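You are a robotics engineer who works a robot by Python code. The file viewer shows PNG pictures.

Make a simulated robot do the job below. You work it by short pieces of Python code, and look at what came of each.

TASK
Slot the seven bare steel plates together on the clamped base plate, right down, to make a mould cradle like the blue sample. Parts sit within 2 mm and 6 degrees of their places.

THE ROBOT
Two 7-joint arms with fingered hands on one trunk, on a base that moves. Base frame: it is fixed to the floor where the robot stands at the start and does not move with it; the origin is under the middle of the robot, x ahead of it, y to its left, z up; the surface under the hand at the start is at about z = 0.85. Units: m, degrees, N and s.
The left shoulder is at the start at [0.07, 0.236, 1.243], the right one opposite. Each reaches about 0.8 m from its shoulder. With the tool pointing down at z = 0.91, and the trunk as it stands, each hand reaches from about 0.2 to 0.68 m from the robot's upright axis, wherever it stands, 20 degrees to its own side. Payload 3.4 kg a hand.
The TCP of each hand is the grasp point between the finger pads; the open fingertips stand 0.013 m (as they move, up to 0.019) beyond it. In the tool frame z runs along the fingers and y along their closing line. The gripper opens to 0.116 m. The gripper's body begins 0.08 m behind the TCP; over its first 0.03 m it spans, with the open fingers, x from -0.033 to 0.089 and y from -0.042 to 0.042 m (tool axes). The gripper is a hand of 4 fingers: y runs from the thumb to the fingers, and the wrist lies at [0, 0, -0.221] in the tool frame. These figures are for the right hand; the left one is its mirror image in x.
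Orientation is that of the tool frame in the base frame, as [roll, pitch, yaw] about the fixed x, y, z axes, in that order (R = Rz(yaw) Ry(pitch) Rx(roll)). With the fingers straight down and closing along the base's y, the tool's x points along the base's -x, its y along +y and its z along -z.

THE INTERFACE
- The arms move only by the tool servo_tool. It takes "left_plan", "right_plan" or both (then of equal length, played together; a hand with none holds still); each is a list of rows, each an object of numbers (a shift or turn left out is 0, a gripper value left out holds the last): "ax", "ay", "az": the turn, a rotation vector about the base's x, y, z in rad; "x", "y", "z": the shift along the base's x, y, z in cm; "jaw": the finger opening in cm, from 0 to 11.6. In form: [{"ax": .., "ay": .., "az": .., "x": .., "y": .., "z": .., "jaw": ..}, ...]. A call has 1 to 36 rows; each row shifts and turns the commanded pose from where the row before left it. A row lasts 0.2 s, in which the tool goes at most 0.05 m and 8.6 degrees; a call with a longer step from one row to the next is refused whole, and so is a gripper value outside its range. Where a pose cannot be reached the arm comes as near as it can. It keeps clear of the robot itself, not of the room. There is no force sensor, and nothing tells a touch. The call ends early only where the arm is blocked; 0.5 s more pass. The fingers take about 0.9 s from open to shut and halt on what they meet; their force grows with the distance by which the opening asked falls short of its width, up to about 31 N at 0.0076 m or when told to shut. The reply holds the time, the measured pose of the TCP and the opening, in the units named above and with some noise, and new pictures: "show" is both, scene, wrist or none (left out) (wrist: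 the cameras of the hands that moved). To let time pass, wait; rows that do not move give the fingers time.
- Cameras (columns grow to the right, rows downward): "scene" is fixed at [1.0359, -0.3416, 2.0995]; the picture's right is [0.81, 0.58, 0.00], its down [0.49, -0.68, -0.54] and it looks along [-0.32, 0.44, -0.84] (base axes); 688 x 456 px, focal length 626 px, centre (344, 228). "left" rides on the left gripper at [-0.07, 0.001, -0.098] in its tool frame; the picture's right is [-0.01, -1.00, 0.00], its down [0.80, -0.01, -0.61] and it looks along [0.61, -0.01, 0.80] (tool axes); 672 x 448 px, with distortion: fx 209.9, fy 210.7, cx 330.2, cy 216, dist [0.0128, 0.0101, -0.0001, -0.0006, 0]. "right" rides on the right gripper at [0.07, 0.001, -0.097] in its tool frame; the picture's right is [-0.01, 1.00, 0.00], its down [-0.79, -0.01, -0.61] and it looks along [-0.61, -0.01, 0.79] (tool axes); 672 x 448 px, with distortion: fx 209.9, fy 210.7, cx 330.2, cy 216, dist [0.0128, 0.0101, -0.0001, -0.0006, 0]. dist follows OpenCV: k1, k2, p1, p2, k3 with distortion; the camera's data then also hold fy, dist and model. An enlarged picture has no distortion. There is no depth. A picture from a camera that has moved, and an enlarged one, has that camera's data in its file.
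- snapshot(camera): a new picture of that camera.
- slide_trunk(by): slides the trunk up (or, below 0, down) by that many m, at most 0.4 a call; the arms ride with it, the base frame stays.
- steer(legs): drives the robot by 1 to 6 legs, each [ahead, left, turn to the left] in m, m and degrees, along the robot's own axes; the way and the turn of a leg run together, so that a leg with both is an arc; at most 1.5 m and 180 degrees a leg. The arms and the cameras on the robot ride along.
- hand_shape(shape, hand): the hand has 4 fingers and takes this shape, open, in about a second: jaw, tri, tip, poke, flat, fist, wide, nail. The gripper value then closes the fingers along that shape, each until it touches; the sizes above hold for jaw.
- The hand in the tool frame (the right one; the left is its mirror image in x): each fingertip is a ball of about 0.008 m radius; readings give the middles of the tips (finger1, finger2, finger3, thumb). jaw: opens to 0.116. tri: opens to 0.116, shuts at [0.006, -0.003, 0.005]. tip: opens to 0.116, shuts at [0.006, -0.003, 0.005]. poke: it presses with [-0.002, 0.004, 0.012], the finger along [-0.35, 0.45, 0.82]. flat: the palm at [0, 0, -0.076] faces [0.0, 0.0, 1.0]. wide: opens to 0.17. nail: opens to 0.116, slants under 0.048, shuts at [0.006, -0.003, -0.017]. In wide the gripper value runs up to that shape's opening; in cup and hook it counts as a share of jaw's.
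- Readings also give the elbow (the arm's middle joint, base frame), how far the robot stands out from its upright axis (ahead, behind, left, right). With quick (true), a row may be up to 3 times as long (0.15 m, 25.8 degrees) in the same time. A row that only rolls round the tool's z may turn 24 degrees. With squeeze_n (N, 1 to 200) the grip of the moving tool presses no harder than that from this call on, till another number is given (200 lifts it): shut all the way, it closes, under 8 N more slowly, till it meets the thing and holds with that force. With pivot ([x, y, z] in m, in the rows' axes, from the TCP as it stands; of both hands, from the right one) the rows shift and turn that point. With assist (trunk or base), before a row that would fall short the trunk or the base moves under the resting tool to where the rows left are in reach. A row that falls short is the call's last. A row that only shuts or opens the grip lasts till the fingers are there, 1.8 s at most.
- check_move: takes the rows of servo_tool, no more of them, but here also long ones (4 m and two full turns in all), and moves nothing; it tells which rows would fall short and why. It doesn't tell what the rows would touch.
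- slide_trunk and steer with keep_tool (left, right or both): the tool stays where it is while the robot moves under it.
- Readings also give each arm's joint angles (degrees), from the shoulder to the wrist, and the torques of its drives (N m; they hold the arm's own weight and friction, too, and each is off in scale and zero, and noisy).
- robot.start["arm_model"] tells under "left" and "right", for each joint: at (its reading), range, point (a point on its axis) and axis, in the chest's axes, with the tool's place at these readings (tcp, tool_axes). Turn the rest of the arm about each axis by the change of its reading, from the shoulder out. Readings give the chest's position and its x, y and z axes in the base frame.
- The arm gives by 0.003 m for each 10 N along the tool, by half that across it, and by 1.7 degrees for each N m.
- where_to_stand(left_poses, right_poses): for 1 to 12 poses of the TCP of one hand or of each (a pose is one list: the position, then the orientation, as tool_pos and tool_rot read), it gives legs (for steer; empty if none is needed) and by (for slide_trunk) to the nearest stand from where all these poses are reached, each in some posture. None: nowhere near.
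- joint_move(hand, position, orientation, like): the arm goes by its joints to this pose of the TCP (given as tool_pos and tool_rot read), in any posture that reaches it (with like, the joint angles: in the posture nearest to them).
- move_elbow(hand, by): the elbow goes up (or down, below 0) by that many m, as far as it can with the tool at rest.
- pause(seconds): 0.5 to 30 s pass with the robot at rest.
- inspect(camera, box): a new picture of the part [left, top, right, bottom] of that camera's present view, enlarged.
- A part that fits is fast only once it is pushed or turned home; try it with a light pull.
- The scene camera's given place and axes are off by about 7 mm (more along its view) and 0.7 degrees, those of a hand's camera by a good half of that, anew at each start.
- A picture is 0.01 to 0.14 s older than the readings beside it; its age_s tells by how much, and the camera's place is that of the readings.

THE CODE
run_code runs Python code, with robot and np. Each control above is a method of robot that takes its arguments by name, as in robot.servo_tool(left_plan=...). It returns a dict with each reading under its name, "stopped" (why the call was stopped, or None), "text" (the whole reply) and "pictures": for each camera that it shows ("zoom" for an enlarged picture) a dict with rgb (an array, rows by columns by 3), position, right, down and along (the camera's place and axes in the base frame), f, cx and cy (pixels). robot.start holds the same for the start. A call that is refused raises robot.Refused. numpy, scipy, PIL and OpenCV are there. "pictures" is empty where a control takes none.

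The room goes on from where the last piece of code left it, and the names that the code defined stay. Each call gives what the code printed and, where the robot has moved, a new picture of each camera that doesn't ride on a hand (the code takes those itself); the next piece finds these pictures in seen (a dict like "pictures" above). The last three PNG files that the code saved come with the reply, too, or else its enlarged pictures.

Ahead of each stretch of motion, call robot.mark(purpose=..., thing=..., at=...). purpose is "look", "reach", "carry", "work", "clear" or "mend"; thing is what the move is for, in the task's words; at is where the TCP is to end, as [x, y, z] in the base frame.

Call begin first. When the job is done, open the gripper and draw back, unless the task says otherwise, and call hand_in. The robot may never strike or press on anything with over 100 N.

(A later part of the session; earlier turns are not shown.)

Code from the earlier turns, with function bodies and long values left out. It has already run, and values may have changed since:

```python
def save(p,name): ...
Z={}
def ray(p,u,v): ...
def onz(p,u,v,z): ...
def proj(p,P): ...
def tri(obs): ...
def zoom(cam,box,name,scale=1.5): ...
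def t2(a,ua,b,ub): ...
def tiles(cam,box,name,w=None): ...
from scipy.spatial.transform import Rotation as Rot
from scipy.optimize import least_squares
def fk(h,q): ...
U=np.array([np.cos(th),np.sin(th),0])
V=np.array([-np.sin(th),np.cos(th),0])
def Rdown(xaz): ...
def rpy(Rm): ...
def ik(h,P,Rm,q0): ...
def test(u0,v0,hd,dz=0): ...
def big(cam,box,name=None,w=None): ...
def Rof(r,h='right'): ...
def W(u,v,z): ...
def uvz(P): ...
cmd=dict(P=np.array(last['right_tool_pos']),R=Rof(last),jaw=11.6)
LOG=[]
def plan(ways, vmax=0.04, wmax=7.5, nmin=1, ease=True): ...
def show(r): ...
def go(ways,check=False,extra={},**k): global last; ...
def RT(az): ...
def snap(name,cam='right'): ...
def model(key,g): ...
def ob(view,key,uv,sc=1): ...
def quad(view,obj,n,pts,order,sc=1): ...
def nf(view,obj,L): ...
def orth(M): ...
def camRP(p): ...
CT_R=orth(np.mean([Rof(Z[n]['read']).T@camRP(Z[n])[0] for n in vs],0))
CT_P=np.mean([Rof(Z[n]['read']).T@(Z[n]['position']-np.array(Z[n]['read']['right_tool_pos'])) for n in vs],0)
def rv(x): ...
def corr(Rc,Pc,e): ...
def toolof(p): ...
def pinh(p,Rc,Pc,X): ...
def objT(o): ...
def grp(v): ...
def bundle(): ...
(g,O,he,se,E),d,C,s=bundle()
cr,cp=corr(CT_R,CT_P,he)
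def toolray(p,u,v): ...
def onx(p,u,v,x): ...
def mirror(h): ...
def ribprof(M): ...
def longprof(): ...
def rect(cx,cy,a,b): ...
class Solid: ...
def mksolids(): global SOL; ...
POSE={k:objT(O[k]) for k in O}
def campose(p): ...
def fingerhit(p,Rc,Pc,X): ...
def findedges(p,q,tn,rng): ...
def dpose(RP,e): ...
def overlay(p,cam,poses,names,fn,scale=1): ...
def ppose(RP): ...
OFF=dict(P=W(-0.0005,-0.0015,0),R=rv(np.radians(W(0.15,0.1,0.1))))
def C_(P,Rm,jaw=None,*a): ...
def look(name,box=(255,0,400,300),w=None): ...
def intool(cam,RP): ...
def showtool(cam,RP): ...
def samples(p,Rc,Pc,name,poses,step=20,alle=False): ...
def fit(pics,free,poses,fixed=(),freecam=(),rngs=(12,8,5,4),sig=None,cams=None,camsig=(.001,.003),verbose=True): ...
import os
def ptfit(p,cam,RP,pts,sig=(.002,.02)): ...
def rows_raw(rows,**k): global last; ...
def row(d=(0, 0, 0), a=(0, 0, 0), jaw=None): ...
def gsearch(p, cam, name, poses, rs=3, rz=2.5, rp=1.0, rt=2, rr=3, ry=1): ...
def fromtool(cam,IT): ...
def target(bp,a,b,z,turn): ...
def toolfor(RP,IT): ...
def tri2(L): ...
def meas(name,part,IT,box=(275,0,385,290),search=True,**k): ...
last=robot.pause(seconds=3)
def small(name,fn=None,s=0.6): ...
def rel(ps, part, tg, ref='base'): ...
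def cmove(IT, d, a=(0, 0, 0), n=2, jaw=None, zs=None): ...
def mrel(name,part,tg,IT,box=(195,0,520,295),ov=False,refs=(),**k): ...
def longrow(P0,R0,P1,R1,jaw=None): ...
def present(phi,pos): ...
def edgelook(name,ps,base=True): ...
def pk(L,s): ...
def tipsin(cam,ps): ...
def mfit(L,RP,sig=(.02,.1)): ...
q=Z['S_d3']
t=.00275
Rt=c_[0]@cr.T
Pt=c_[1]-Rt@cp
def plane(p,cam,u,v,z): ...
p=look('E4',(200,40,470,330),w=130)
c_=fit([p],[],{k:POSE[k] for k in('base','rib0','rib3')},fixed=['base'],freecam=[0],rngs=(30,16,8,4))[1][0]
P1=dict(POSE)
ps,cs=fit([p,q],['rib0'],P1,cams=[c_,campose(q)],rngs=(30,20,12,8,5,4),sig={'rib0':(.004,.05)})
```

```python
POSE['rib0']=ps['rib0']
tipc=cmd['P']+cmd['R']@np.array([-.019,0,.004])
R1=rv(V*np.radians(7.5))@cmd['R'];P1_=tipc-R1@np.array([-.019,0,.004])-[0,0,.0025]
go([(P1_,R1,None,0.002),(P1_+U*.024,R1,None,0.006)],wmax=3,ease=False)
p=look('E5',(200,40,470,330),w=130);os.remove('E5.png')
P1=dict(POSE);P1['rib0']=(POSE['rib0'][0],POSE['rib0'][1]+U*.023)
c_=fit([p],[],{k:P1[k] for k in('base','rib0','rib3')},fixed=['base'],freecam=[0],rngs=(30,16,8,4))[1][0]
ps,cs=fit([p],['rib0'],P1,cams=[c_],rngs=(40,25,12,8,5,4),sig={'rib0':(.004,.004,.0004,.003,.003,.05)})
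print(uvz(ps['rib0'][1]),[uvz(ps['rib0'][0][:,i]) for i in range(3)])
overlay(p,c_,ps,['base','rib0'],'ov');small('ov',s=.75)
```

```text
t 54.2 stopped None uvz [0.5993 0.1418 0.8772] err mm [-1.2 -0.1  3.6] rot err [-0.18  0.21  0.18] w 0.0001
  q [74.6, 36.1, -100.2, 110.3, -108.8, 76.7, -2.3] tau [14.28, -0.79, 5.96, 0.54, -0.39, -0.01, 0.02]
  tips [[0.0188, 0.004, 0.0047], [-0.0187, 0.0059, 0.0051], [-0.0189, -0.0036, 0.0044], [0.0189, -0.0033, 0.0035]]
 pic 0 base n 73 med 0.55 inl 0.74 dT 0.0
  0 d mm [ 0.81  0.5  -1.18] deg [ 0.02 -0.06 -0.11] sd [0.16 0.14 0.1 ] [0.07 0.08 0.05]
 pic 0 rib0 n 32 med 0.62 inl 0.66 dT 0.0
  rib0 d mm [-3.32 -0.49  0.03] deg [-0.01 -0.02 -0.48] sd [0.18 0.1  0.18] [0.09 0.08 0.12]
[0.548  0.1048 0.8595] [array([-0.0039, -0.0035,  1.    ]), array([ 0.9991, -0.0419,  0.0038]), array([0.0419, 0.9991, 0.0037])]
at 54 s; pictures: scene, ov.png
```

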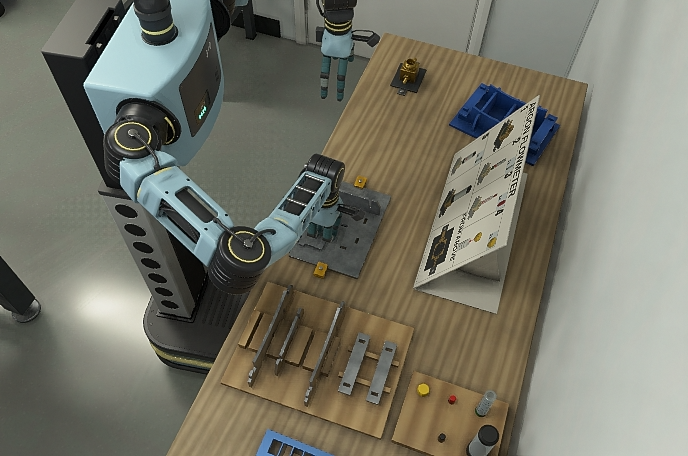

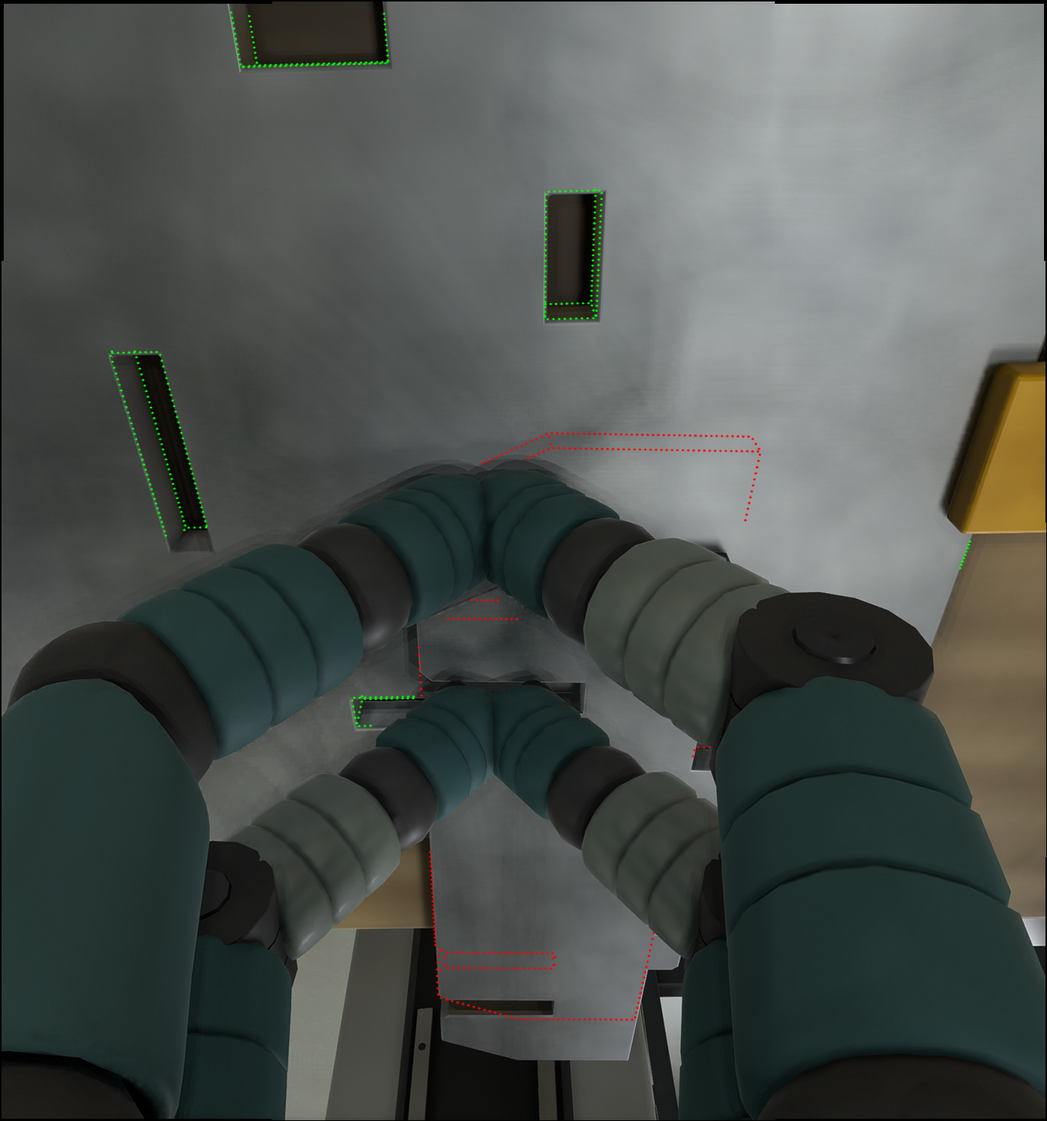

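```python
P1=dict(POSE);ps,cs=fit([p],['rib0'],P1,cams=[c_],rngs=(30,20,12,8,5,4),sig={'rib0':(.004,.004,.0004,.003,.003,.05)})
print(uvz(ps['rib0'][1]),[uvz(ps['rib0'][0][:,i]) for i in range(3)])
POSE['rib0']=ps['rib0'];R0_,P0_=ps['rib0']
endp=P0_+R0_@np.array([0,-.076,.020]);print(uvz(endp))
Rq=RT(358);xq=Rq[:,0]
Pq=endp-xq*(.019+.008+.005);Pq[2]=0.850
OFF['P']=W(-0.0015,-0.001,0.0008);OFF['R']=rv(np.radians(W(-0.25,0.2,0.1)))
up=np.array([0,0,1.])
ways=[(cmd['P']+up*.016,cmd['R'],None,0.005),C_(W(0.56,0.138,0.905),Rq,None,0.02),C_(Pq+up*.035,Rq,None,0.035),C_(Pq,Rq,None,0.015)]
go(ways,check=True)
```

```text
pic 0 rib0 n 76 med 0.41 inl 0.93 dT 0.11
  rib0 d mm [0.57 0.04 0.5 ] deg [ 0.04  0.14 -0.43] sd [0.19 0.08 0.15] [0.08 0.06 0.06]
[0.5289 0.1053 0.86  ] [array([-0.0011, -0.0044,  1.    ]), array([ 0.9992, -0.041 ,  0.0009]), array([0.041 , 0.9991, 0.0044])]
[0.4538 0.1284 0.86  ]
13 every row is in reach
right fingertips at the last pose, as now bent (base frame): [[0.392, 0.237, 0.846], [0.355, 0.228, 0.846], [0.353, 0.236, 0.846], [0.39, 0.246, 0.848]]
at 54 s; pictures: scene
```

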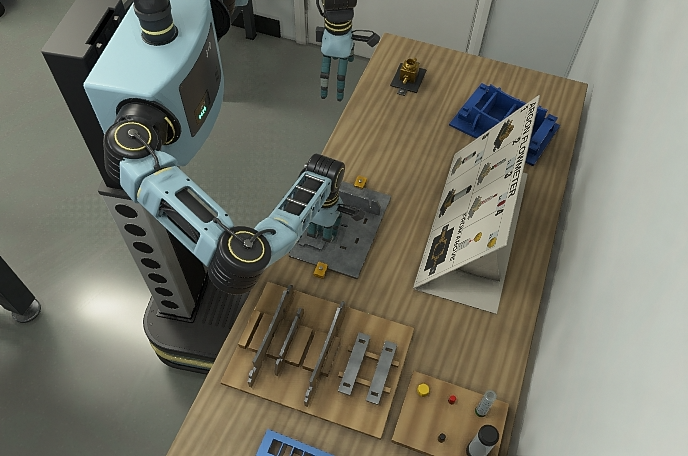

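```python
robot.mark(purpose='mend',thing='fallen outer rib plate',at=[float(x) for x in Pq+xq*.028])
go(ways)
p=look('E6',(220,0,450,230),w=130);os.remove('E6.png')
Rf=rv(-V*np.radians(10))@R0_;P1=dict(POSE);piv=W(0.5374,0.13,0.8568);P1['rib0']=(Rf,piv+rv(-V*np.radians(10))@(P0_-piv))
c_=campose(p)
ps,cs=fit([p],['rib0'],P1,cams=[c_],rngs=(40,25,12,8,5,4),sig={'rib0':(.003,.02)})
print(uvz(ps['rib0'][1]),[uvz(ps['rib0'][0][:,i]) for i in range(3)]);tipsin(c_,ps)
overlay(p,c_,ps,['base','rib0'],'ov');small('ov',s=.75)
```

```text
t 57.2 stopped None uvz [0.4224 0.13   0.8522] err mm [-0.9 -0.5  3. ] rot err [-0.26 -0.1   0.2 ] w 0.0001
  q [66.2, 33.4, -112.4, 135.8, -130.0, 81.8, 30.8] tau [9.6, -0.35, 4.6, 2.98, -0.04, 0.0, -0.05]
  tips [[0.0188, 0.004, 0.0047], [-0.0187, 0.0059, 0.0051], [-0.0189, -0.0036, 0.0044], [0.0189, -0.0033, 0.0035]]
 pic 0 rib0 n 199 med 0.31 inl 0.98 dT -0.18
  rib0 d mm [-0.3  -0.81  0.14] deg [-0.24  0.38  0.27] sd [0.08 0.11 0.28] [0.31 0.24 0.08]
[0.5282 0.1045 0.8586] [array([-0.1681, -0.0011,  0.9858]), array([ 0.9851, -0.0357,  0.168 ]), array([0.035 , 0.9994, 0.0071])]
[107.3923  20.0976  -7.8559] [[-0.1646  0.9864 -0.0003]
 [ 0.0079  0.001  -1.    ]
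 [-0.9863 -0.1645 -0.008 ]]
[  2.1 -89.5  16. ] -11.09676480000813
[   7.9 -126.5   14.1] -11.630099447398969
[   8.5 -126.6   23.6] -10.937568029070215
[  3.2 -89.2  23.3] -9.90159711090172
at 57 s; pictures: scene, ov.png
```

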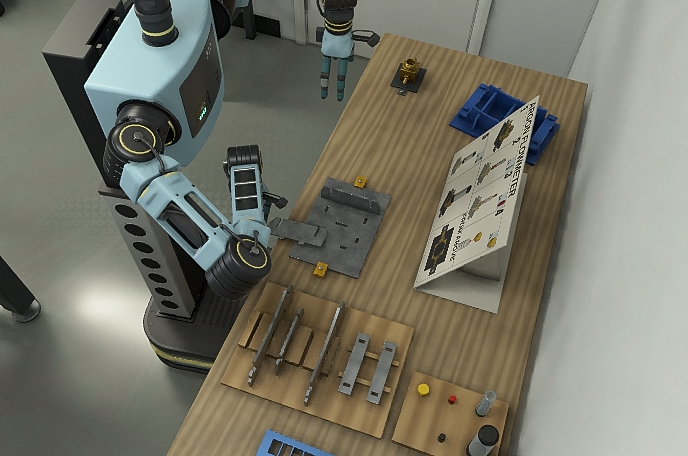

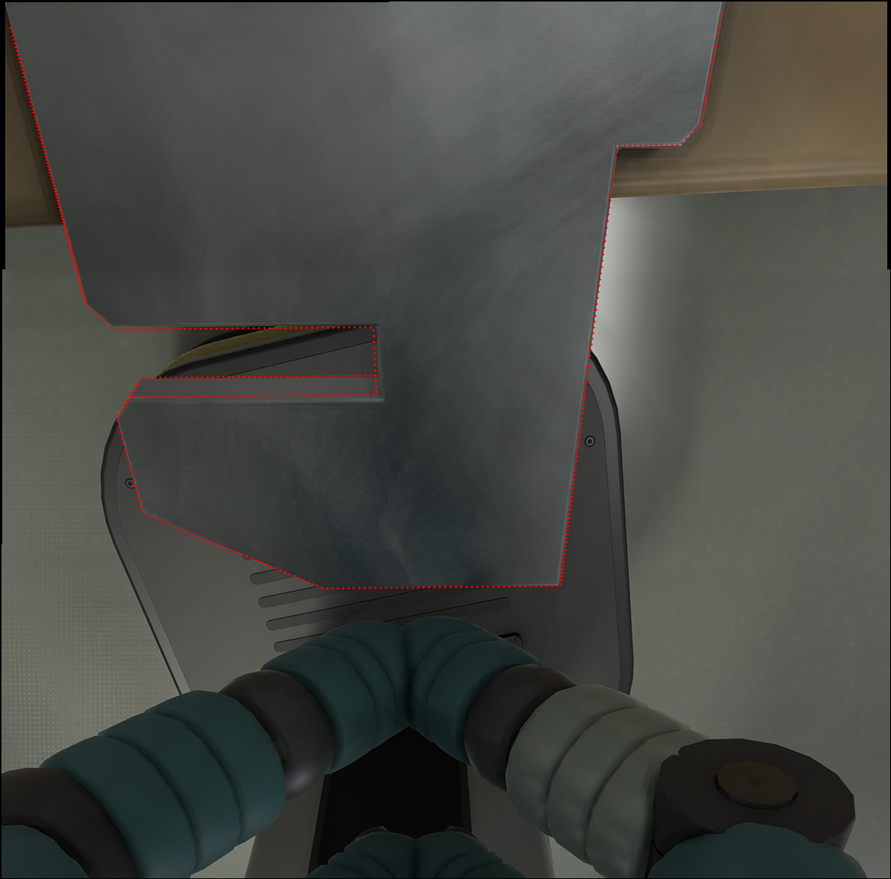

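```python
def ru(a,z,b=0): return row((a*.9994+b*.035,-a*.035+b,z))
rows_raw([ru(3,-2.5,1.5),ru(4,0.3),ru(4,0.7),ru(4,1.2),ru(3.5,3.5),ru(3.5,4),ru(3.5,3.5),ru(3,1),ru(2,0)])
p=look('E7',(220,0,450,230),w=130);os.remove('E7.png')
c_=campose(p);P1=dict(POSE);P1['rib0']=(R0_,P0_+R0_[:,1]*.0235)
ps,cs=fit([p],['rib0'],P1,cams=[c_],rngs=(50,30,15,8,5,4),sig={'rib0':(.003,.02)})
print(uvz(ps['rib0'][1]),[uvz(ps['rib0'][0][:,i]) for i in range(3)]);tipsin(c_,ps)
overlay(p,c_,ps,['base','rib0'],'ov');small('ov',s=.75)
q=big('scene',[265,190,380,266],'S_d4');q['read']=last;overlay(q,campose(q),ps,['rib0'],'S_d4',1.5)
```

```text
t 59.5 stopped None uvz [0.4523 0.13   0.8632] err mm [-1.6 -1.   2.3] rot err [-0.16 -0.1   0.2 ] w 0.0001
  q [70.1, 35.6, -110.2, 134.1, -124.6, 80.0, 25.8] tau [11.51, -1.6, 4.93, 2.93, -0.19, 0.04, 0.02]
  tips [[0.0188, 0.004, 0.0047], [-0.0187, 0.0059, 0.0051], [-0.0195, -0.004, 0.0033], [0.019, -0.0052, 0.004]]
 pic 0 rib0 n 149 med 0.22 inl 0.97 dT -0.1
  rib0 d mm [ 1.54  0.62 -0.09] deg [-0.24  0.55  1.14] sd [0.05 0.1  0.34] [0.43 0.28 0.09]
[0.554  0.105  0.8599] [array([ 0.0085, -0.0001,  1.    ]), array([ 0.9997, -0.0212, -0.0085]), array([ 0.0212,  0.9998, -0.0001])]
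[102.3346  21.582    2.1061] [[ 0.0127  0.9998 -0.0148]
 [-0.001  -0.0148 -0.9999]
 [-0.9999  0.0127  0.0008]]
[ -3.6 -83.2  18.8] 0.16851904057617803
[  -4.5 -120.7   17.5] -0.39236014191380836
[  -2.7 -121.4   27.4] 1.413058229759369
[ -2.9 -82.9  28. ] 0.8775683390084431
at 60 s; pictures: scene, ov.png, S_d4.png
```

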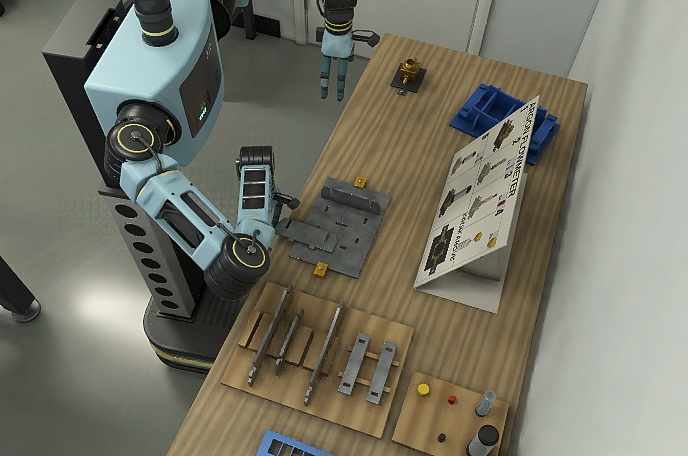

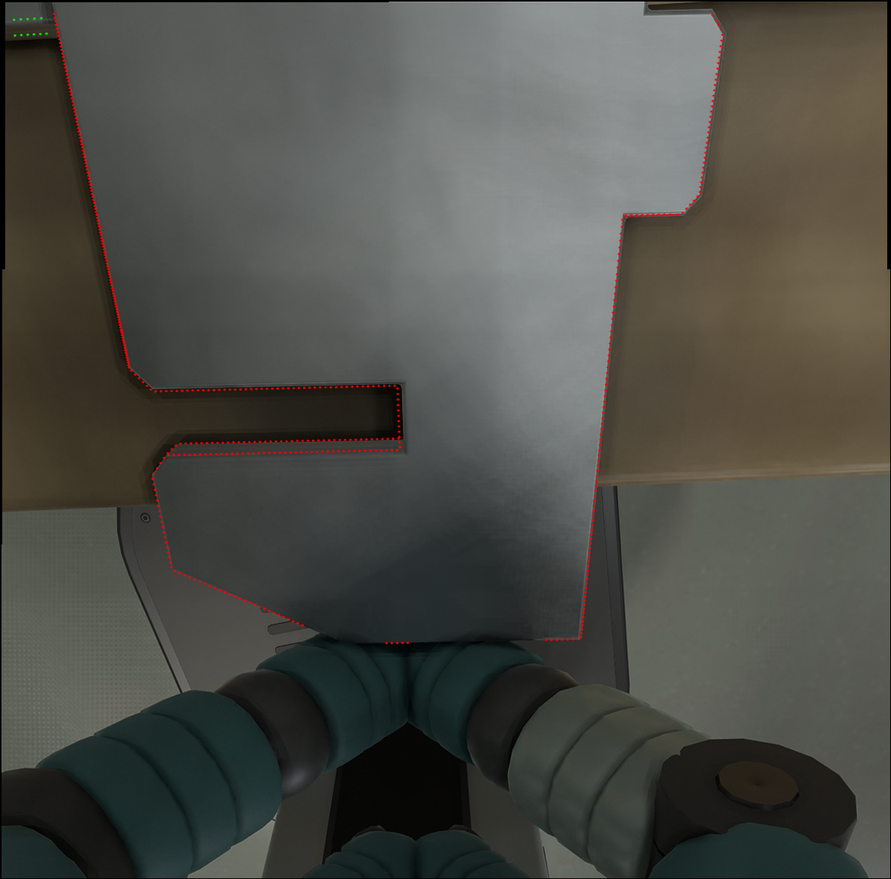

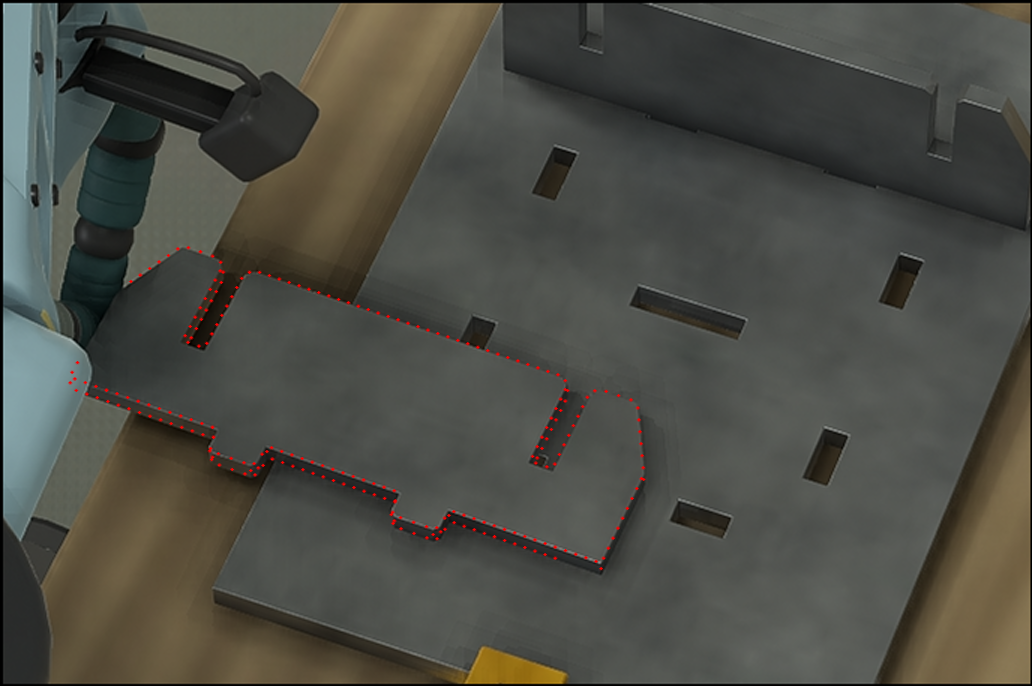

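```python
Rt=c_[0]@cr.T;Pt=c_[1]-Rt@cp;Rr0,Pr0=ps['rib0'];POSE['rib0']=(RT(358.8)@np.array([[0,1,0],[0,0,-1],[-1,0,0.]]),np.r_[Pr0[:2],0.8598])
print([uvz(POSE['rib0'][0][:,i]) for i in range(3)])
want=Pr0+Rr0@np.array([0,-.0465,.0228]);dv=uvz(want-Pt)*1000;print(dv)
robot.mark(purpose='mend',thing='fallen outer rib plate',at=[float(x) for x in np.r_[want[:2],0.863]])
rows_raw([row((-2,0,2),jaw=2.5),row((0,dv[1],2),(0,0,0.6),jaw=5),row((0,0,1),jaw=7.2),row((8,0,0)),row((17,0,0)),row((17,0,0)),row((dv[0]-40-4,0,0)),row((4,0,-1))])
p=look('E8',(200,0,470,290),w=130);os.remove('E8.png')
c_=fit([p],[],{k:POSE[k] for k in('base','rib0','rib3')},fixed=['base'],freecam=[0],rngs=(30,16,8,4))[1][0]
ps,cs=fit([p],['rib0'],POSE,cams=[c_],rngs=(25,12,8,5,4),sig={'rib0':(.003,.003,.0004,.003,.003,.05)})
print(uvz(ps['rib0'][1]),[uvz(ps['rib0'][0][:,i]) for i in range(3)]);tipsin(c_,ps)
overlay(p,c_,ps,['base','rib0'],'ov');small('ov',s=.75)
```

```text
[array([0., 0., 1.]), array([ 0.9998, -0.0209,  0.    ]), array([0.0209, 0.9998, 0.    ])]
[55.4956 -1.4665 -1.3065]
t 61.6 stopped None uvz [0.5093 0.1289 0.867 ] err mm [-0.1 -0.6  2.1] rot err [-0.35  0.1  -0.  ] w 0.0731
  q [73.3, 38.7, -106.8, 127.3, -117.8, 77.2, 14.4] tau [12.37, -0.8, 6.4, 2.09, -0.08, 0.09, -0.05]
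  tips [[0.0187, 0.0444, 0.0041], [-0.0187, 0.0438, 0.0051], [-0.0192, -0.0435, 0.0054], [0.0199, -0.0442, 0.0056]]
 pic 0 base n 51 med 0.18 inl 0.9 dT 0.0
  0 d mm [-0.36  0.1   0.08] deg [0.   0.01 0.  ] sd [0.15 0.17 0.14] [0.08 0.08 0.04]
 pic 0 rib0 n 169 med 0.12 inl 0.96 dT 0.01
  rib0 d mm [ 0.31 -0.09  0.29] deg [ 0.02  0.11 -0.15] sd [0.1  0.03 0.1 ] [0.08 0.07 0.03]
[0.5543 0.1049 0.8601] [array([ 0.002 , -0.0003,  1.    ]), array([ 0.9997, -0.0236, -0.002 ]), array([0.0236, 0.9997, 0.0003])]
[45.5593 22.5499  6.0344] [[ 0.0032  1.     -0.0033]
 [-0.     -0.0033 -1.    ]
 [-1.      0.0032  0.    ]]
[  1.8 -26.9 -21.8] 5.183282061722309
[  0.7 -64.3 -21. ] 4.131803305898651
[  0.4 -64.5  66.3] 3.871674832971398
[  0.4 -25.4  66.8] 3.72611156480248
at 62 s; pictures: scene, ov.png
```

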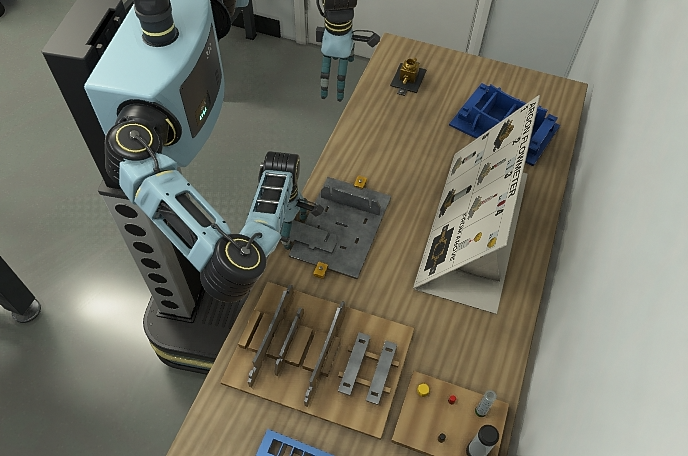

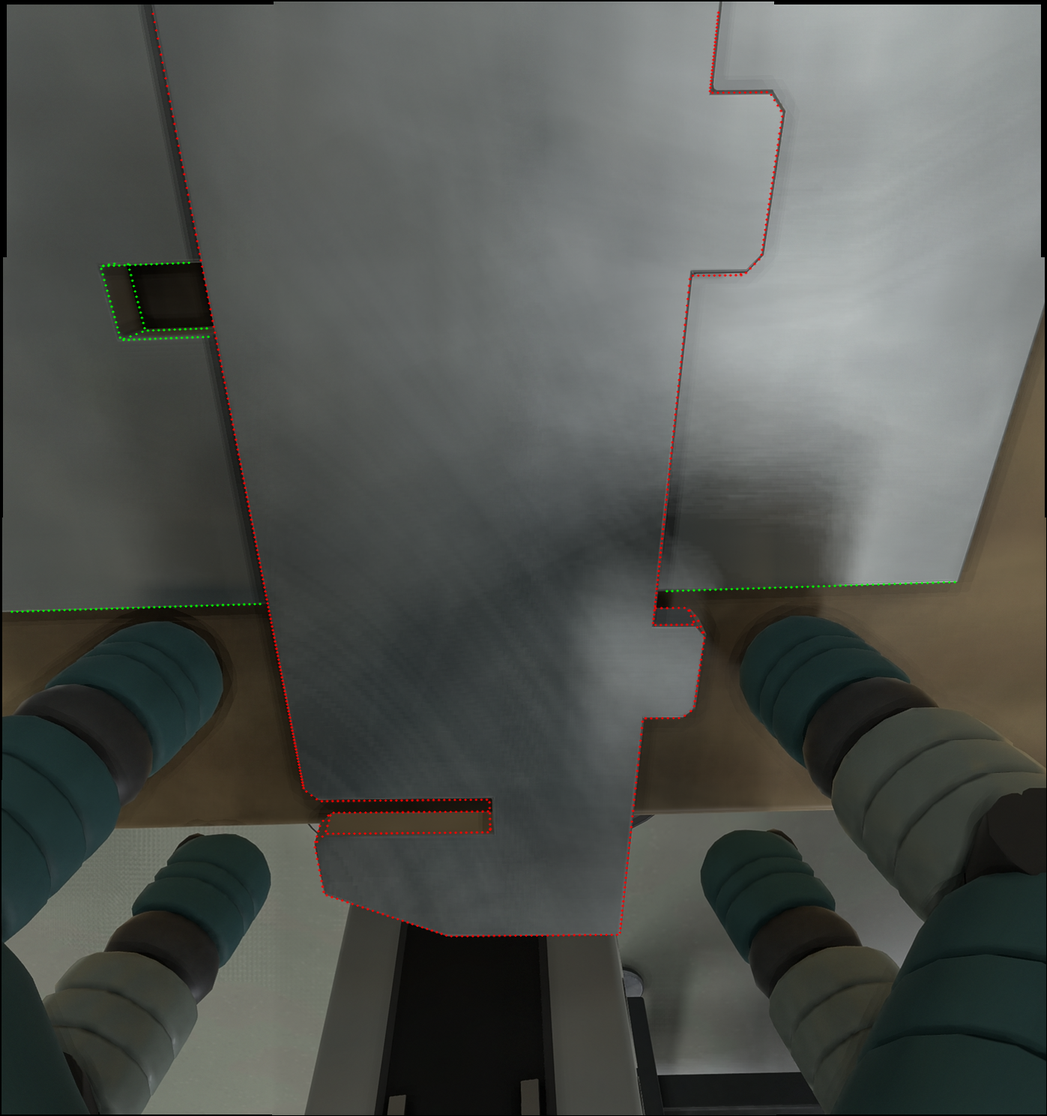

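```python
rows_raw([row((0.3,-1,-2.5),jaw=6.8),row((0,0,-2)),row(),dict(jaw=0)],squeeze_n=7)
rows_raw([dict(jaw=0)],squeeze_n=200)
def elook(name,ps,box=(200,0,470,290)):
    p=look(name,box,w=130);os.remove(name+'.png')
    c_=fit([p],[],{k:ps[k] for k in('base','rib0','rib3')},fixed=['base'],freecam=[0],rngs=(30,16,8,4))[1][0]
    ps,cs=fit([p],['rib0'],ps,cams=[c_],rngs=(25,12,8,5,4),sig={'rib0':(.003,.03)})
    print(uvz(ps['rib0'][1]),[uvz(ps['rib0'][0][:,i]) for i in range(3)]);a=tipsin(c_,ps)
    overlay(p,c_,ps,['base','rib0'],'ov');small('ov',s=.7);return ps,a
ps,ITe=elook('E9',ps)
```

```text
t 63.3 stopped None uvz [0.5091 0.1275 0.8642] err mm [-0.6 -1.   3.8] rot err [-0.35  0.1   0.1 ] w 0.0536
  q [72.9, 38.8, -107.0, 126.9, -118.2, 76.9, 14.2] tau [10.65, -0.52, 4.46, 1.83, -0.02, 0.06, -0.01]
  tips [[0.0187, 0.0373, 0.0039], [-0.0192, 0.0331, 0.0046], [-0.0196, -0.0342, 0.0043], [0.0185, -0.0354, 0.0046]]
t 64.1 stopped None uvz [0.5087 0.1271 0.8641] err mm [-1.  -1.4  3.7] rot err [-0.55  0.1   0.1 ] w 0.0536
  q [73.0, 38.7, -107.1, 126.8, -118.0, 77.1, 14.2] tau [10.65, -1.54, 5.03, 1.78, -0.04, -0.26, 0.01]
  tips [[0.0187, 0.0373, 0.0039], [-0.0188, 0.0303, 0.0052], [-0.0198, -0.0363, 0.0059], [0.0192, -0.0354, 0.0048]]
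 pic 0 base n 48 med 0.19 inl 0.88 dT 0.0
  0 d mm [ 0.24  0.04 -0.5 ] deg [ 0.   -0.03  0.03] sd [0.15 0.17 0.15] [0.08 0.08 0.04]
 pic 0 rib0 n 168 med 0.14 inl 0.95 dT -0.04
  rib0 d mm [ 0.48 -0.21  0.08] deg [0.02 0.13 0.49] sd [0.12 0.03 0.17] [0.24 0.14 0.03]
[0.5547 0.1047 0.8602] [array([ 0.0042, -0.0007,  1.    ]), array([ 0.9999, -0.0151, -0.0042]), array([0.0151, 0.9999, 0.0007])]
[45.4669 21.3306  2.9068] [[ 0.0076  0.9999 -0.0112]
 [ 0.0041 -0.0112 -0.9999]
 [-1.      0.0076 -0.0042]]
[ -1.1 -26.9 -15.7] 2.338890791335118
[ -2.7 -64.3  -8.3] 0.8841031377772778
[ -3.7 -64.6  58.3] -0.04239076651115344
[ -2.3 -25.6  57. ] 1.1972289788592987
at 64 s; pictures: scene, ov.png
```

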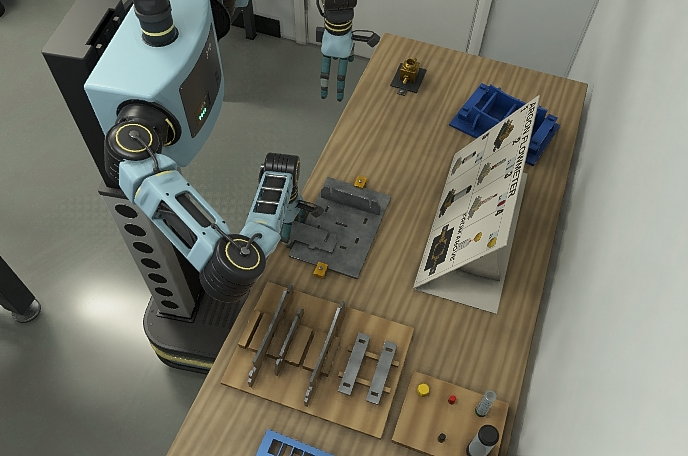

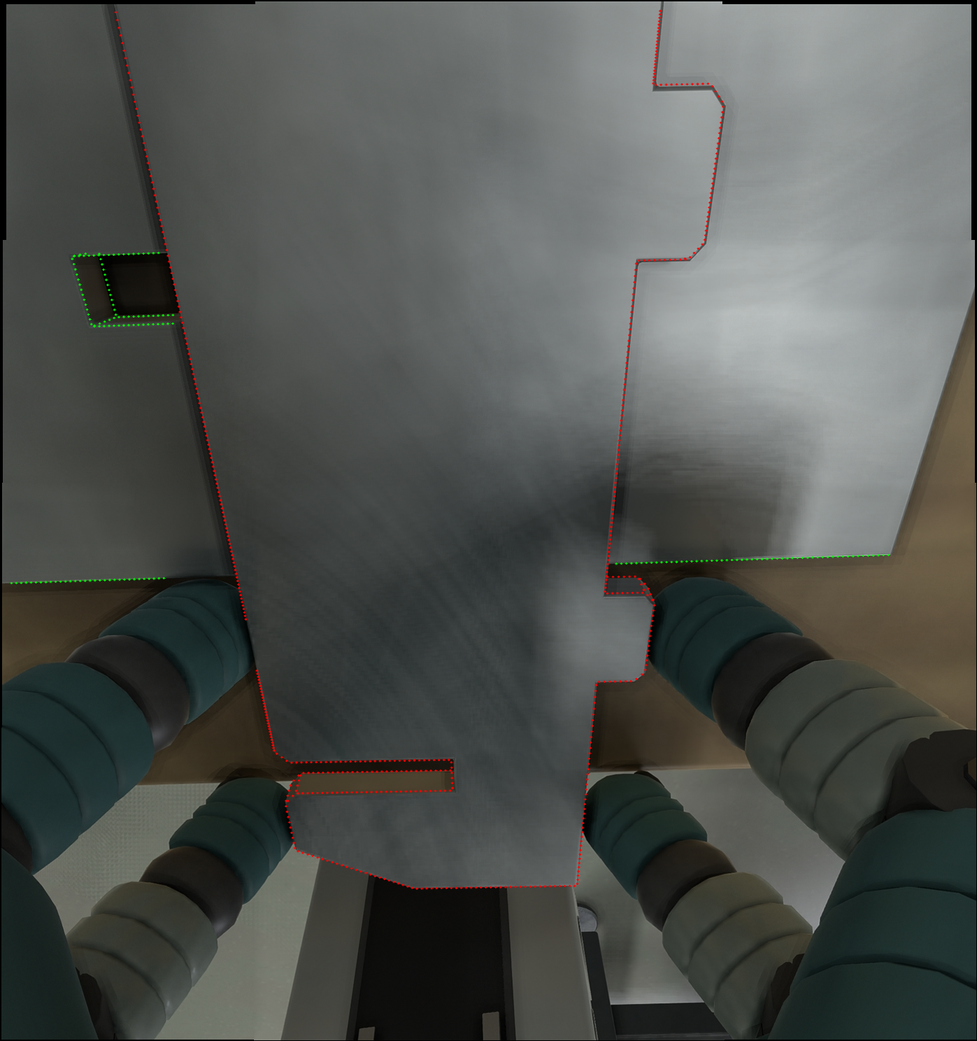

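```python
rows_raw([row((0,0,1.5)),row(jaw=4.4),row(),row()])
```

```text
t 65.6 stopped None uvz [0.5086 0.1273 0.8637] err mm [-1.1 -1.2  1.8] rot err [-0.45  0.1   0.1 ] w 0.0487
  q [72.9, 38.8, -107.1, 126.9, -118.3, 77.0, 14.2] tau [11.75, -0.78, 6.27, 1.99, 0.05, 0.03, 0.03]
  tips [[0.0187, 0.0338, 0.0042], [-0.0192, 0.027, 0.0042], [-0.0183, -0.033, 0.0036], [0.0193, -0.0328, 0.0037]]
at 66 s; pictures: scene
```

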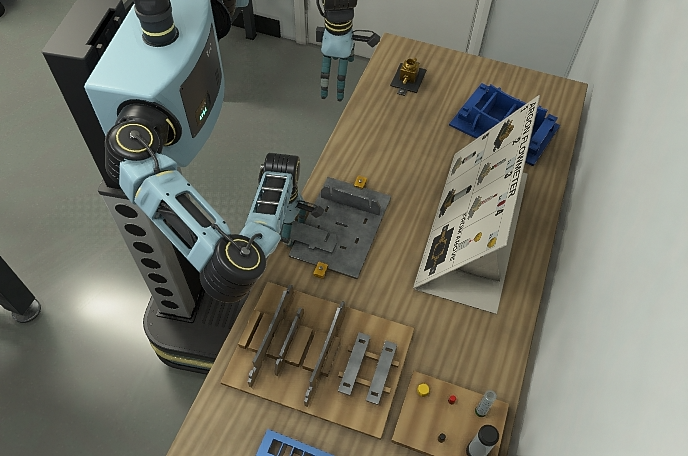

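```python
rows_raw([row((0,0,1.5)),row((0,0,2)),row((0,0,2)),row((0,0,1.5)),row()])
ps['rib0']=(ps['rib0'][0],ps['rib0'][1]+[0,0,.0065])
ps,ITe=elook('E10',ps)
```

```text
t 66.9 stopped None uvz [0.5095 0.1273 0.8699] err mm [-0.1 -1.3  1. ] rot err [-0.25  0.3   0.1 ] w 0.0487
  q [73.5, 39.1, -106.4, 127.6, -117.2, 77.5, 14.2] tau [13.63, -0.3, 7.15, 3.37, -0.07, 0.12, -0.08]
  tips [[0.0187, 0.0338, 0.0042], [-0.0192, 0.027, 0.0042], [-0.0183, -0.033, 0.0036], [0.0193, -0.0328, 0.0037]]
 pic 0 base n 47 med 0.07 inl 0.91 dT 0.0
  0 d mm [1.18 0.83 0.59] deg [ 0.05 -0.06 -0.06] sd [0.16 0.18 0.16] [0.08 0.08 0.04]
 pic 0 rib0 n 152 med 0.12 inl 0.95 dT -0.08
  rib0 d mm [-0.23  0.26 -1.9 ] deg [ 0.33  1.72 -0.41] sd [0.14 0.03 0.18] [0.26 0.15 0.04]
[0.5545 0.105  0.8648] [array([ 0.0342, -0.0066,  0.9994]), array([ 0.9992, -0.0222, -0.0343]), array([0.0224, 0.9997, 0.0058])]
[45.3436 21.6367  3.7271] [[ 0.0334  0.9994 -0.005 ]
 [ 0.0052 -0.0052 -1.    ]
 [-0.9994  0.0334 -0.0054]]
[ -1.3 -26.7 -12. ] 7.509756472056878
[ -2.6 -64.5  -5. ] 7.543537799376006
[ -2.3 -63.3  55. ] 8.174909295361964
[ -1.1 -25.7  54.6] 8.044896263673147
at 67 s; pictures: scene, ov.png
```

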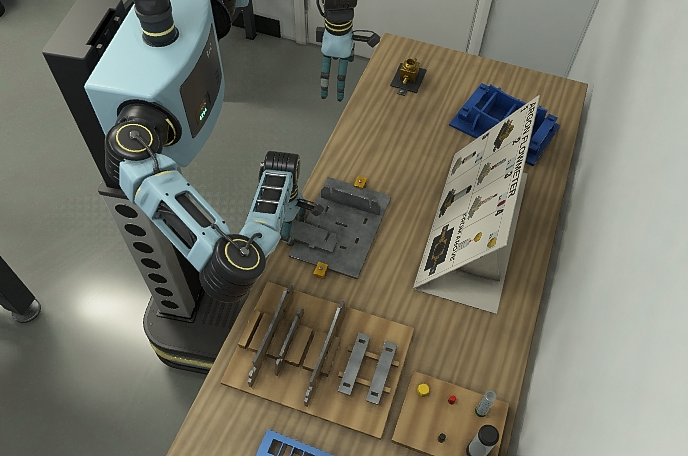

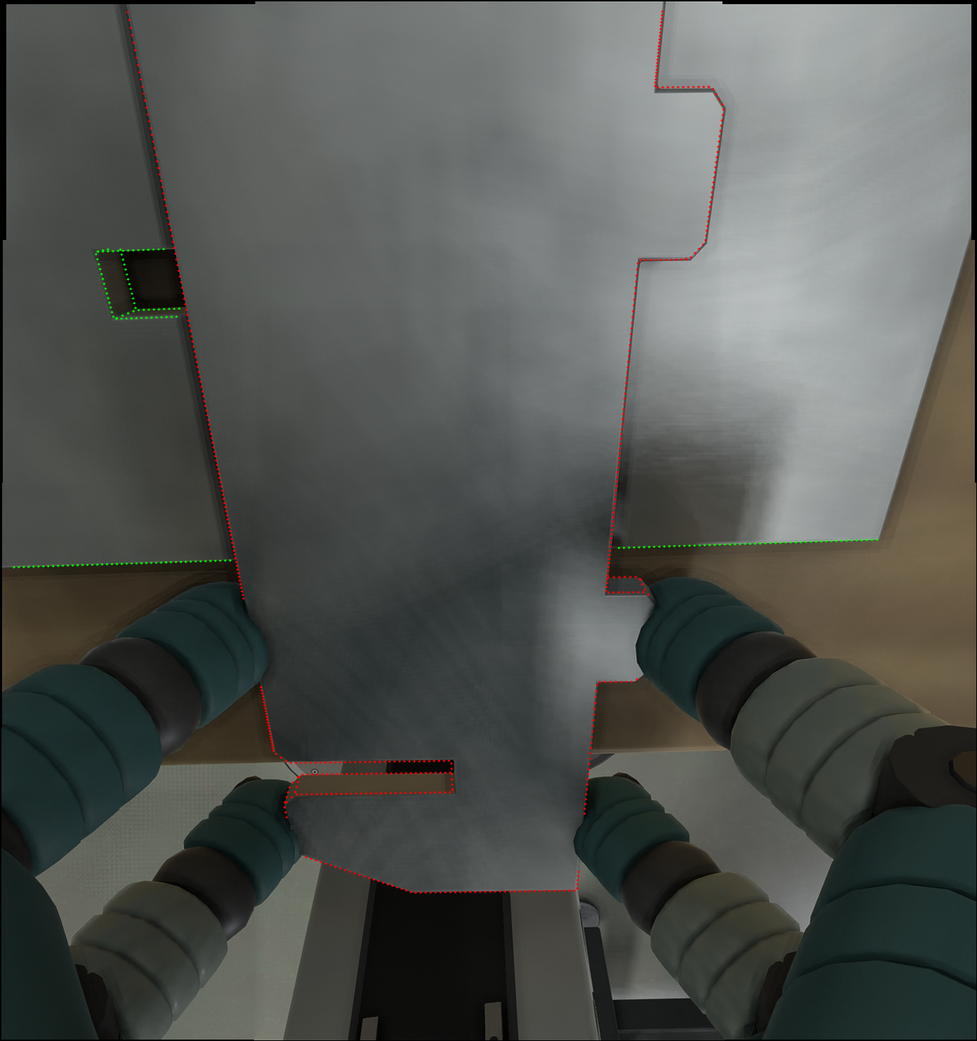

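```python
RPh=present(70,W(0.62,0.15,0.902));Pp,Rp=toolfor(RPh,ITe);print(uvz(Pp))
OFF['P']=W(-0.001,-0.001,0.001);OFF['R']=rv(np.radians(W(-0.25,0.2,0.1)))
ways=[(cmd['P']+W(.003,0,.009),rv(U*np.radians(4))@cmd['R'],None,0.004),C_(Pp,Rp,None,0.008)]
go(ways,wmax=3.5,check=True)
robot.mark(purpose='mend',thing='fallen outer rib plate',at=[float(x) for x in Pp])
go(ways,wmax=3.5)
snap('r6');snap('l6','left');
```

```text
[0.5747 0.1555 0.9233]
23 every row is in reach
right fingertips at the last pose, as now bent (base frame): [[0.534, 0.301, 0.891], [0.496, 0.294, 0.897], [0.491, 0.314, 0.953], [0.528, 0.323, 0.953]]
t 72.0 stopped None uvz [0.5761 0.1554 0.9233] err mm [ 0.4 -1.1  1. ] rot err [-0.35  0.19 -0.  ] w 0.0487
  q [34.0, 68.7, -76.0, 116.3, -31.0, 23.6, -106.1] tau [9.83, 2.11, 7.16, 3.02, 0.39, 0.38, -0.11]
  tips [[0.0187, 0.0338, 0.0042], [-0.0189, 0.0273, 0.005], [-0.0183, -0.033, 0.0036], [0.019, -0.0311, 0.0039]]
at 72 s; pictures: scene, r6.png, l6.png
```

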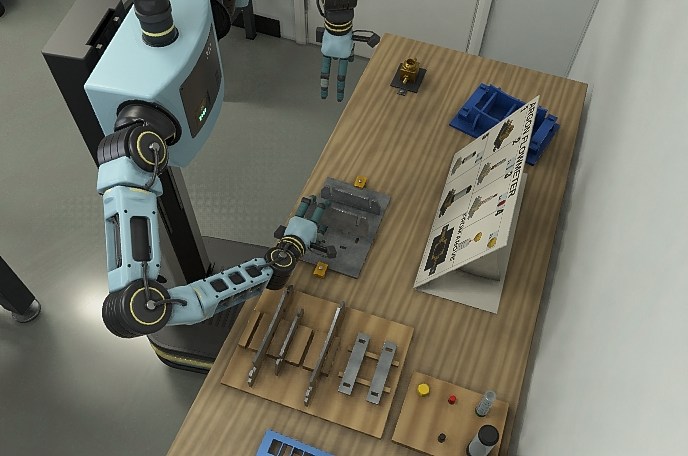

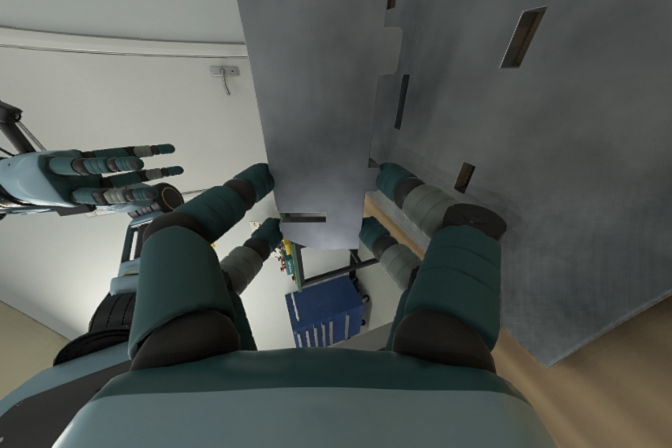

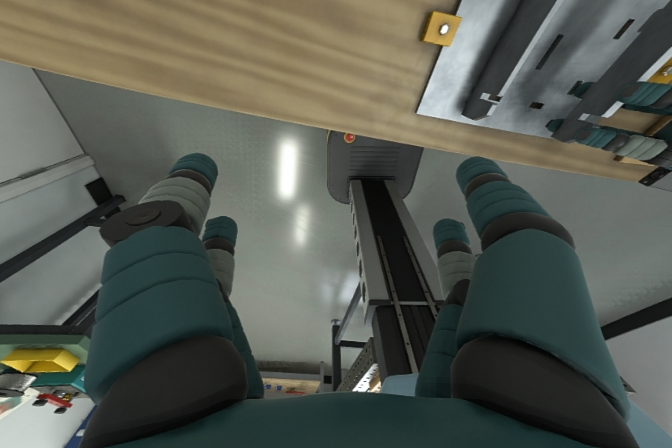

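```python
HAND='right';HS={'right':dict(CT_R=CT_R,CT_P=CT_P,cr=cr,cp=cp,cmd=cmd,OFF=OFF)}
ls=[(Z['left0'],robot.start),(Z['l6'],last)]
LR=orth(np.mean([Rof(r,'left').T@camRP(p)[0] for p,r in ls],0));LP=np.array([-.07,.001,-.098])
print([Rof(r,'left').T@(p['position']-np.array(r['left_tool_pos'])) for p,r in ls])
PLm=np.mean([r['left_tool_pos'] for r,_ in LOG[-12:]],0);RLm=orth(np.mean([Rof(r,'left') for r,_ in LOG[-12:]],0));print(PLm,np.std([r['left_tool_pos'] for r,_ in LOG[-12:]],0))
HS['left']=dict(CT_R=LR,CT_P=LP,cr=LR,cp=LP,cmd=dict(P=PLm.copy(),R=RLm,jaw=11.6),OFF=dict(P=np.zeros(3),R=np.eye(3)))
def use(h):
    global HAND
    HAND=h;globals().update(HS[h])
def campose(p):
    if p['cam']=='scene': return corr(*camRP(p),se)
    s=HS[p['cam']];Rc,Pc=camRP(p);Rt=Rc@s['CT_R'].T;Pt=Pc-Rt@s['CT_P'];return Rt@s['cr'],Pt+Rt@s['cp']
def fingerhit(p,Rc,Pc,X):
    r=p.get('read');out=np.zeros(len(X),bool)
    if r is None: return out
    for h in('right','left'):
        if p['cam']==h: Rt=Rc@HS[h]['cr'].T;Pt=Pc-Rt@HS[h]['cp']
        else: Rt=Rof(r,h);Pt=np.array(r[h+'_tool_pos'])
        o=Rt.T@(Pc-Pt);Y=(X-Pt)@Rt;d=Y-o;Ln=np.linalg.norm(d,axis=1);d=d/Ln[:,None];sp=[]
        for i_,t in enumerate(r[h+'_fingertips']):
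            sg=1 if i_<2 else -1;y=t[1]*sg;x=np.sign(t[0])*.019;k=(y-.022)/.044
            J=np.array([[x,sg*y,.004,.009],[x,sg*(y+.0095-.008*k),-.012,.0105],[x,sg*(y+.029-.026*k),-.035,.014],[x,sg*.029,-.079,.015]])
            for i in range(3): sp+=list(np.linspace(J[i],J[i+1],8))
        for x in(-.019,.019):
            for y in np.linspace(-.03,.03,7): sp.append([x,y,-.091,.017])
        if p['cam']!=h:
            for z in np.linspace(-.11,-.25,8): sp.append([0,0,z,.05])
            for x in np.linspace(.03,.075,5): sp.append([x*(1 if h=='right' else -1),0,-.11,.02])
        sp=np.array(sp);c=sp[:,:3]-o;t=np.clip(d@c.T,0,Ln[:,None]);dist=np.linalg.norm(d[:,None,:]*t[...,None]-c[None],axis=2)
        out|=(dist<sp[:,3]).any(1)
    return out
def show(r):
    h=HAND;P=np.array(r[h+'_tool_pos']);e=Rot.from_matrix(Rof(r,h)@cmd['R'].T).as_rotvec(degrees=True)
    print(h,'t',r['time_s'],'stopped',r['stopped'],'uvz',uvz(P),'err mm',(uvz(P-cmd['P'])*1000).round(1),'rot err',uvz(e).round(2),'w',r[h+'_gripper_width'])
    print('  q',r[h+'_joint angles'],'tau',r[h+'_joint torques']);print('  tips',r[h+'_fingertips'])
def go(ways,check=False,extra={},**k):
    global last
    rows,P,Rm,J=plan(ways,**k)
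    if check:
        print(len(rows),robot.check_move(**{HAND+'_plan':rows})['text'].split('\n')[0]);return
    r=robot.servo_tool(**{HAND+'_plan':rows},**extra)
    cmd.update(P=P,R=Rm,jaw=J);last=r;LOG.append((r,dict(cmd)));show(r)
    if r['stopped']: print(r['text'])
    return r
def rows_raw(rows,**k):
    global last
    r=robot.servo_tool(**{HAND+'_plan':rows},**k)
    for w in rows:
        cmd['P']=cmd['P']+np.array([w.get(a,0) for a in 'xyz'])/100
        cmd['R']=rv([w.get(a,0) for a in('ax','ay','az')])@cmd['R']
        if 'jaw' in w: cmd['jaw']=w['jaw']
    last=r;LOG.append((r,dict(cmd)));show(r)
    if r['stopped']: print(r['text'])
    return r
def look(name,box=(255,0,400,300),w=None):
    p=big(HAND,list(box),name,w);p['read']=last;return p
def target(bp,a,b,z,turn): return bp[0]@Rot.from_euler('z',90*turn,degrees=True).as_matrix(),bp[1]+bp[0]@np.array([a,b,z])
# the rib in the right camera and in the scene camera
p=look('E11',(225,0,560,260),w=150);os.remove('E11.png');P1=dict(POSE);cam=campose(p);P1['rib0']=fromtool(cam,ITe)
ps,cs=fit([p],['base','rib0'],P1,rngs=(25,12,8,5,4),sig={'rib0':(.003,.03)});ITe=tipsin(cam,ps)
Rb,Pb=ps['base'];Rw=POSE['base'][0]@Rb.T;POSE['rib0']=(Rw@ps['rib0'][0],POSE['base'][1]+Rw@(ps['rib0'][1]-Pb));print(uvz(POSE['rib0'][1]),[uvz(POSE['rib0'][0][:,i]) for i in range(3)])
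use('left')
p=look('L0',(410,0,672,160),w=130);os.remove('L0.png')
c0=campose(p);c_=fit([p],[],POSE,fixed=['base','rib3'],freecam=[0],rngs=(50,30,16,8,4),camsig=(.004,.008))[1][0]
overlay(p,c_,POSE,['base','rib3','rib0'],'ov');small('ov',s=.8)
```

```text
[array([-0.0694,  0.0025, -0.098 ]), array([-0.0679,  0.0013, -0.0973])]
[0.387  0.5528 1.0918] [0.0002 0.0002 0.    ]
 pic 0 base n 89 med 0.19 inl 0.98 dT -0.07
 pic 0 rib0 n 137 med 0.32 inl 0.9 dT -0.07
  base d mm [0.2  0.44 0.99] deg [ 0.11 -0.04  0.02] sd [0.05 0.1  0.08] [0.07 0.07 0.04]
  rib0 d mm [-0.58  0.73 -1.13] deg [0.26 0.81 0.38] sd [0.16 0.18 0.08] [0.3  0.11 0.14]
[44.728  22.4482  4.7843] [[ 0.0444  0.999   0.0062]
 [ 0.0098  0.0057 -0.9999]
 [-0.999   0.0445 -0.0095]]
[ -0.5 -26.  -11.5] 32.42883753071647
[ -3.  -63.5  -5.2] 37.996115037422285
[ -2.2 -63.3  55.1] 95.00776073551017
[ -0.8 -26.   53.4] 93.36687858139597
[0.6209 0.1509 0.8998] [array([ 0.0084, -0.9406,  0.3393]), array([ 0.9999,  0.0037, -0.0145]), array([0.0124, 0.3394, 0.9406])]
 pic 0 base n 84 med 0.24 inl 0.9 dT -0.29
 pic 0 rib3 n 97 med 0.51 inl 0.86 dT -0.29
  0 d mm [ -7.96  13.76 -10.86] deg [-1.6  -0.27  0.49] sd [0.32 0.27 0.41] [0.06 0.05 0.03]
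at 72 s; pictures: ov.png
```

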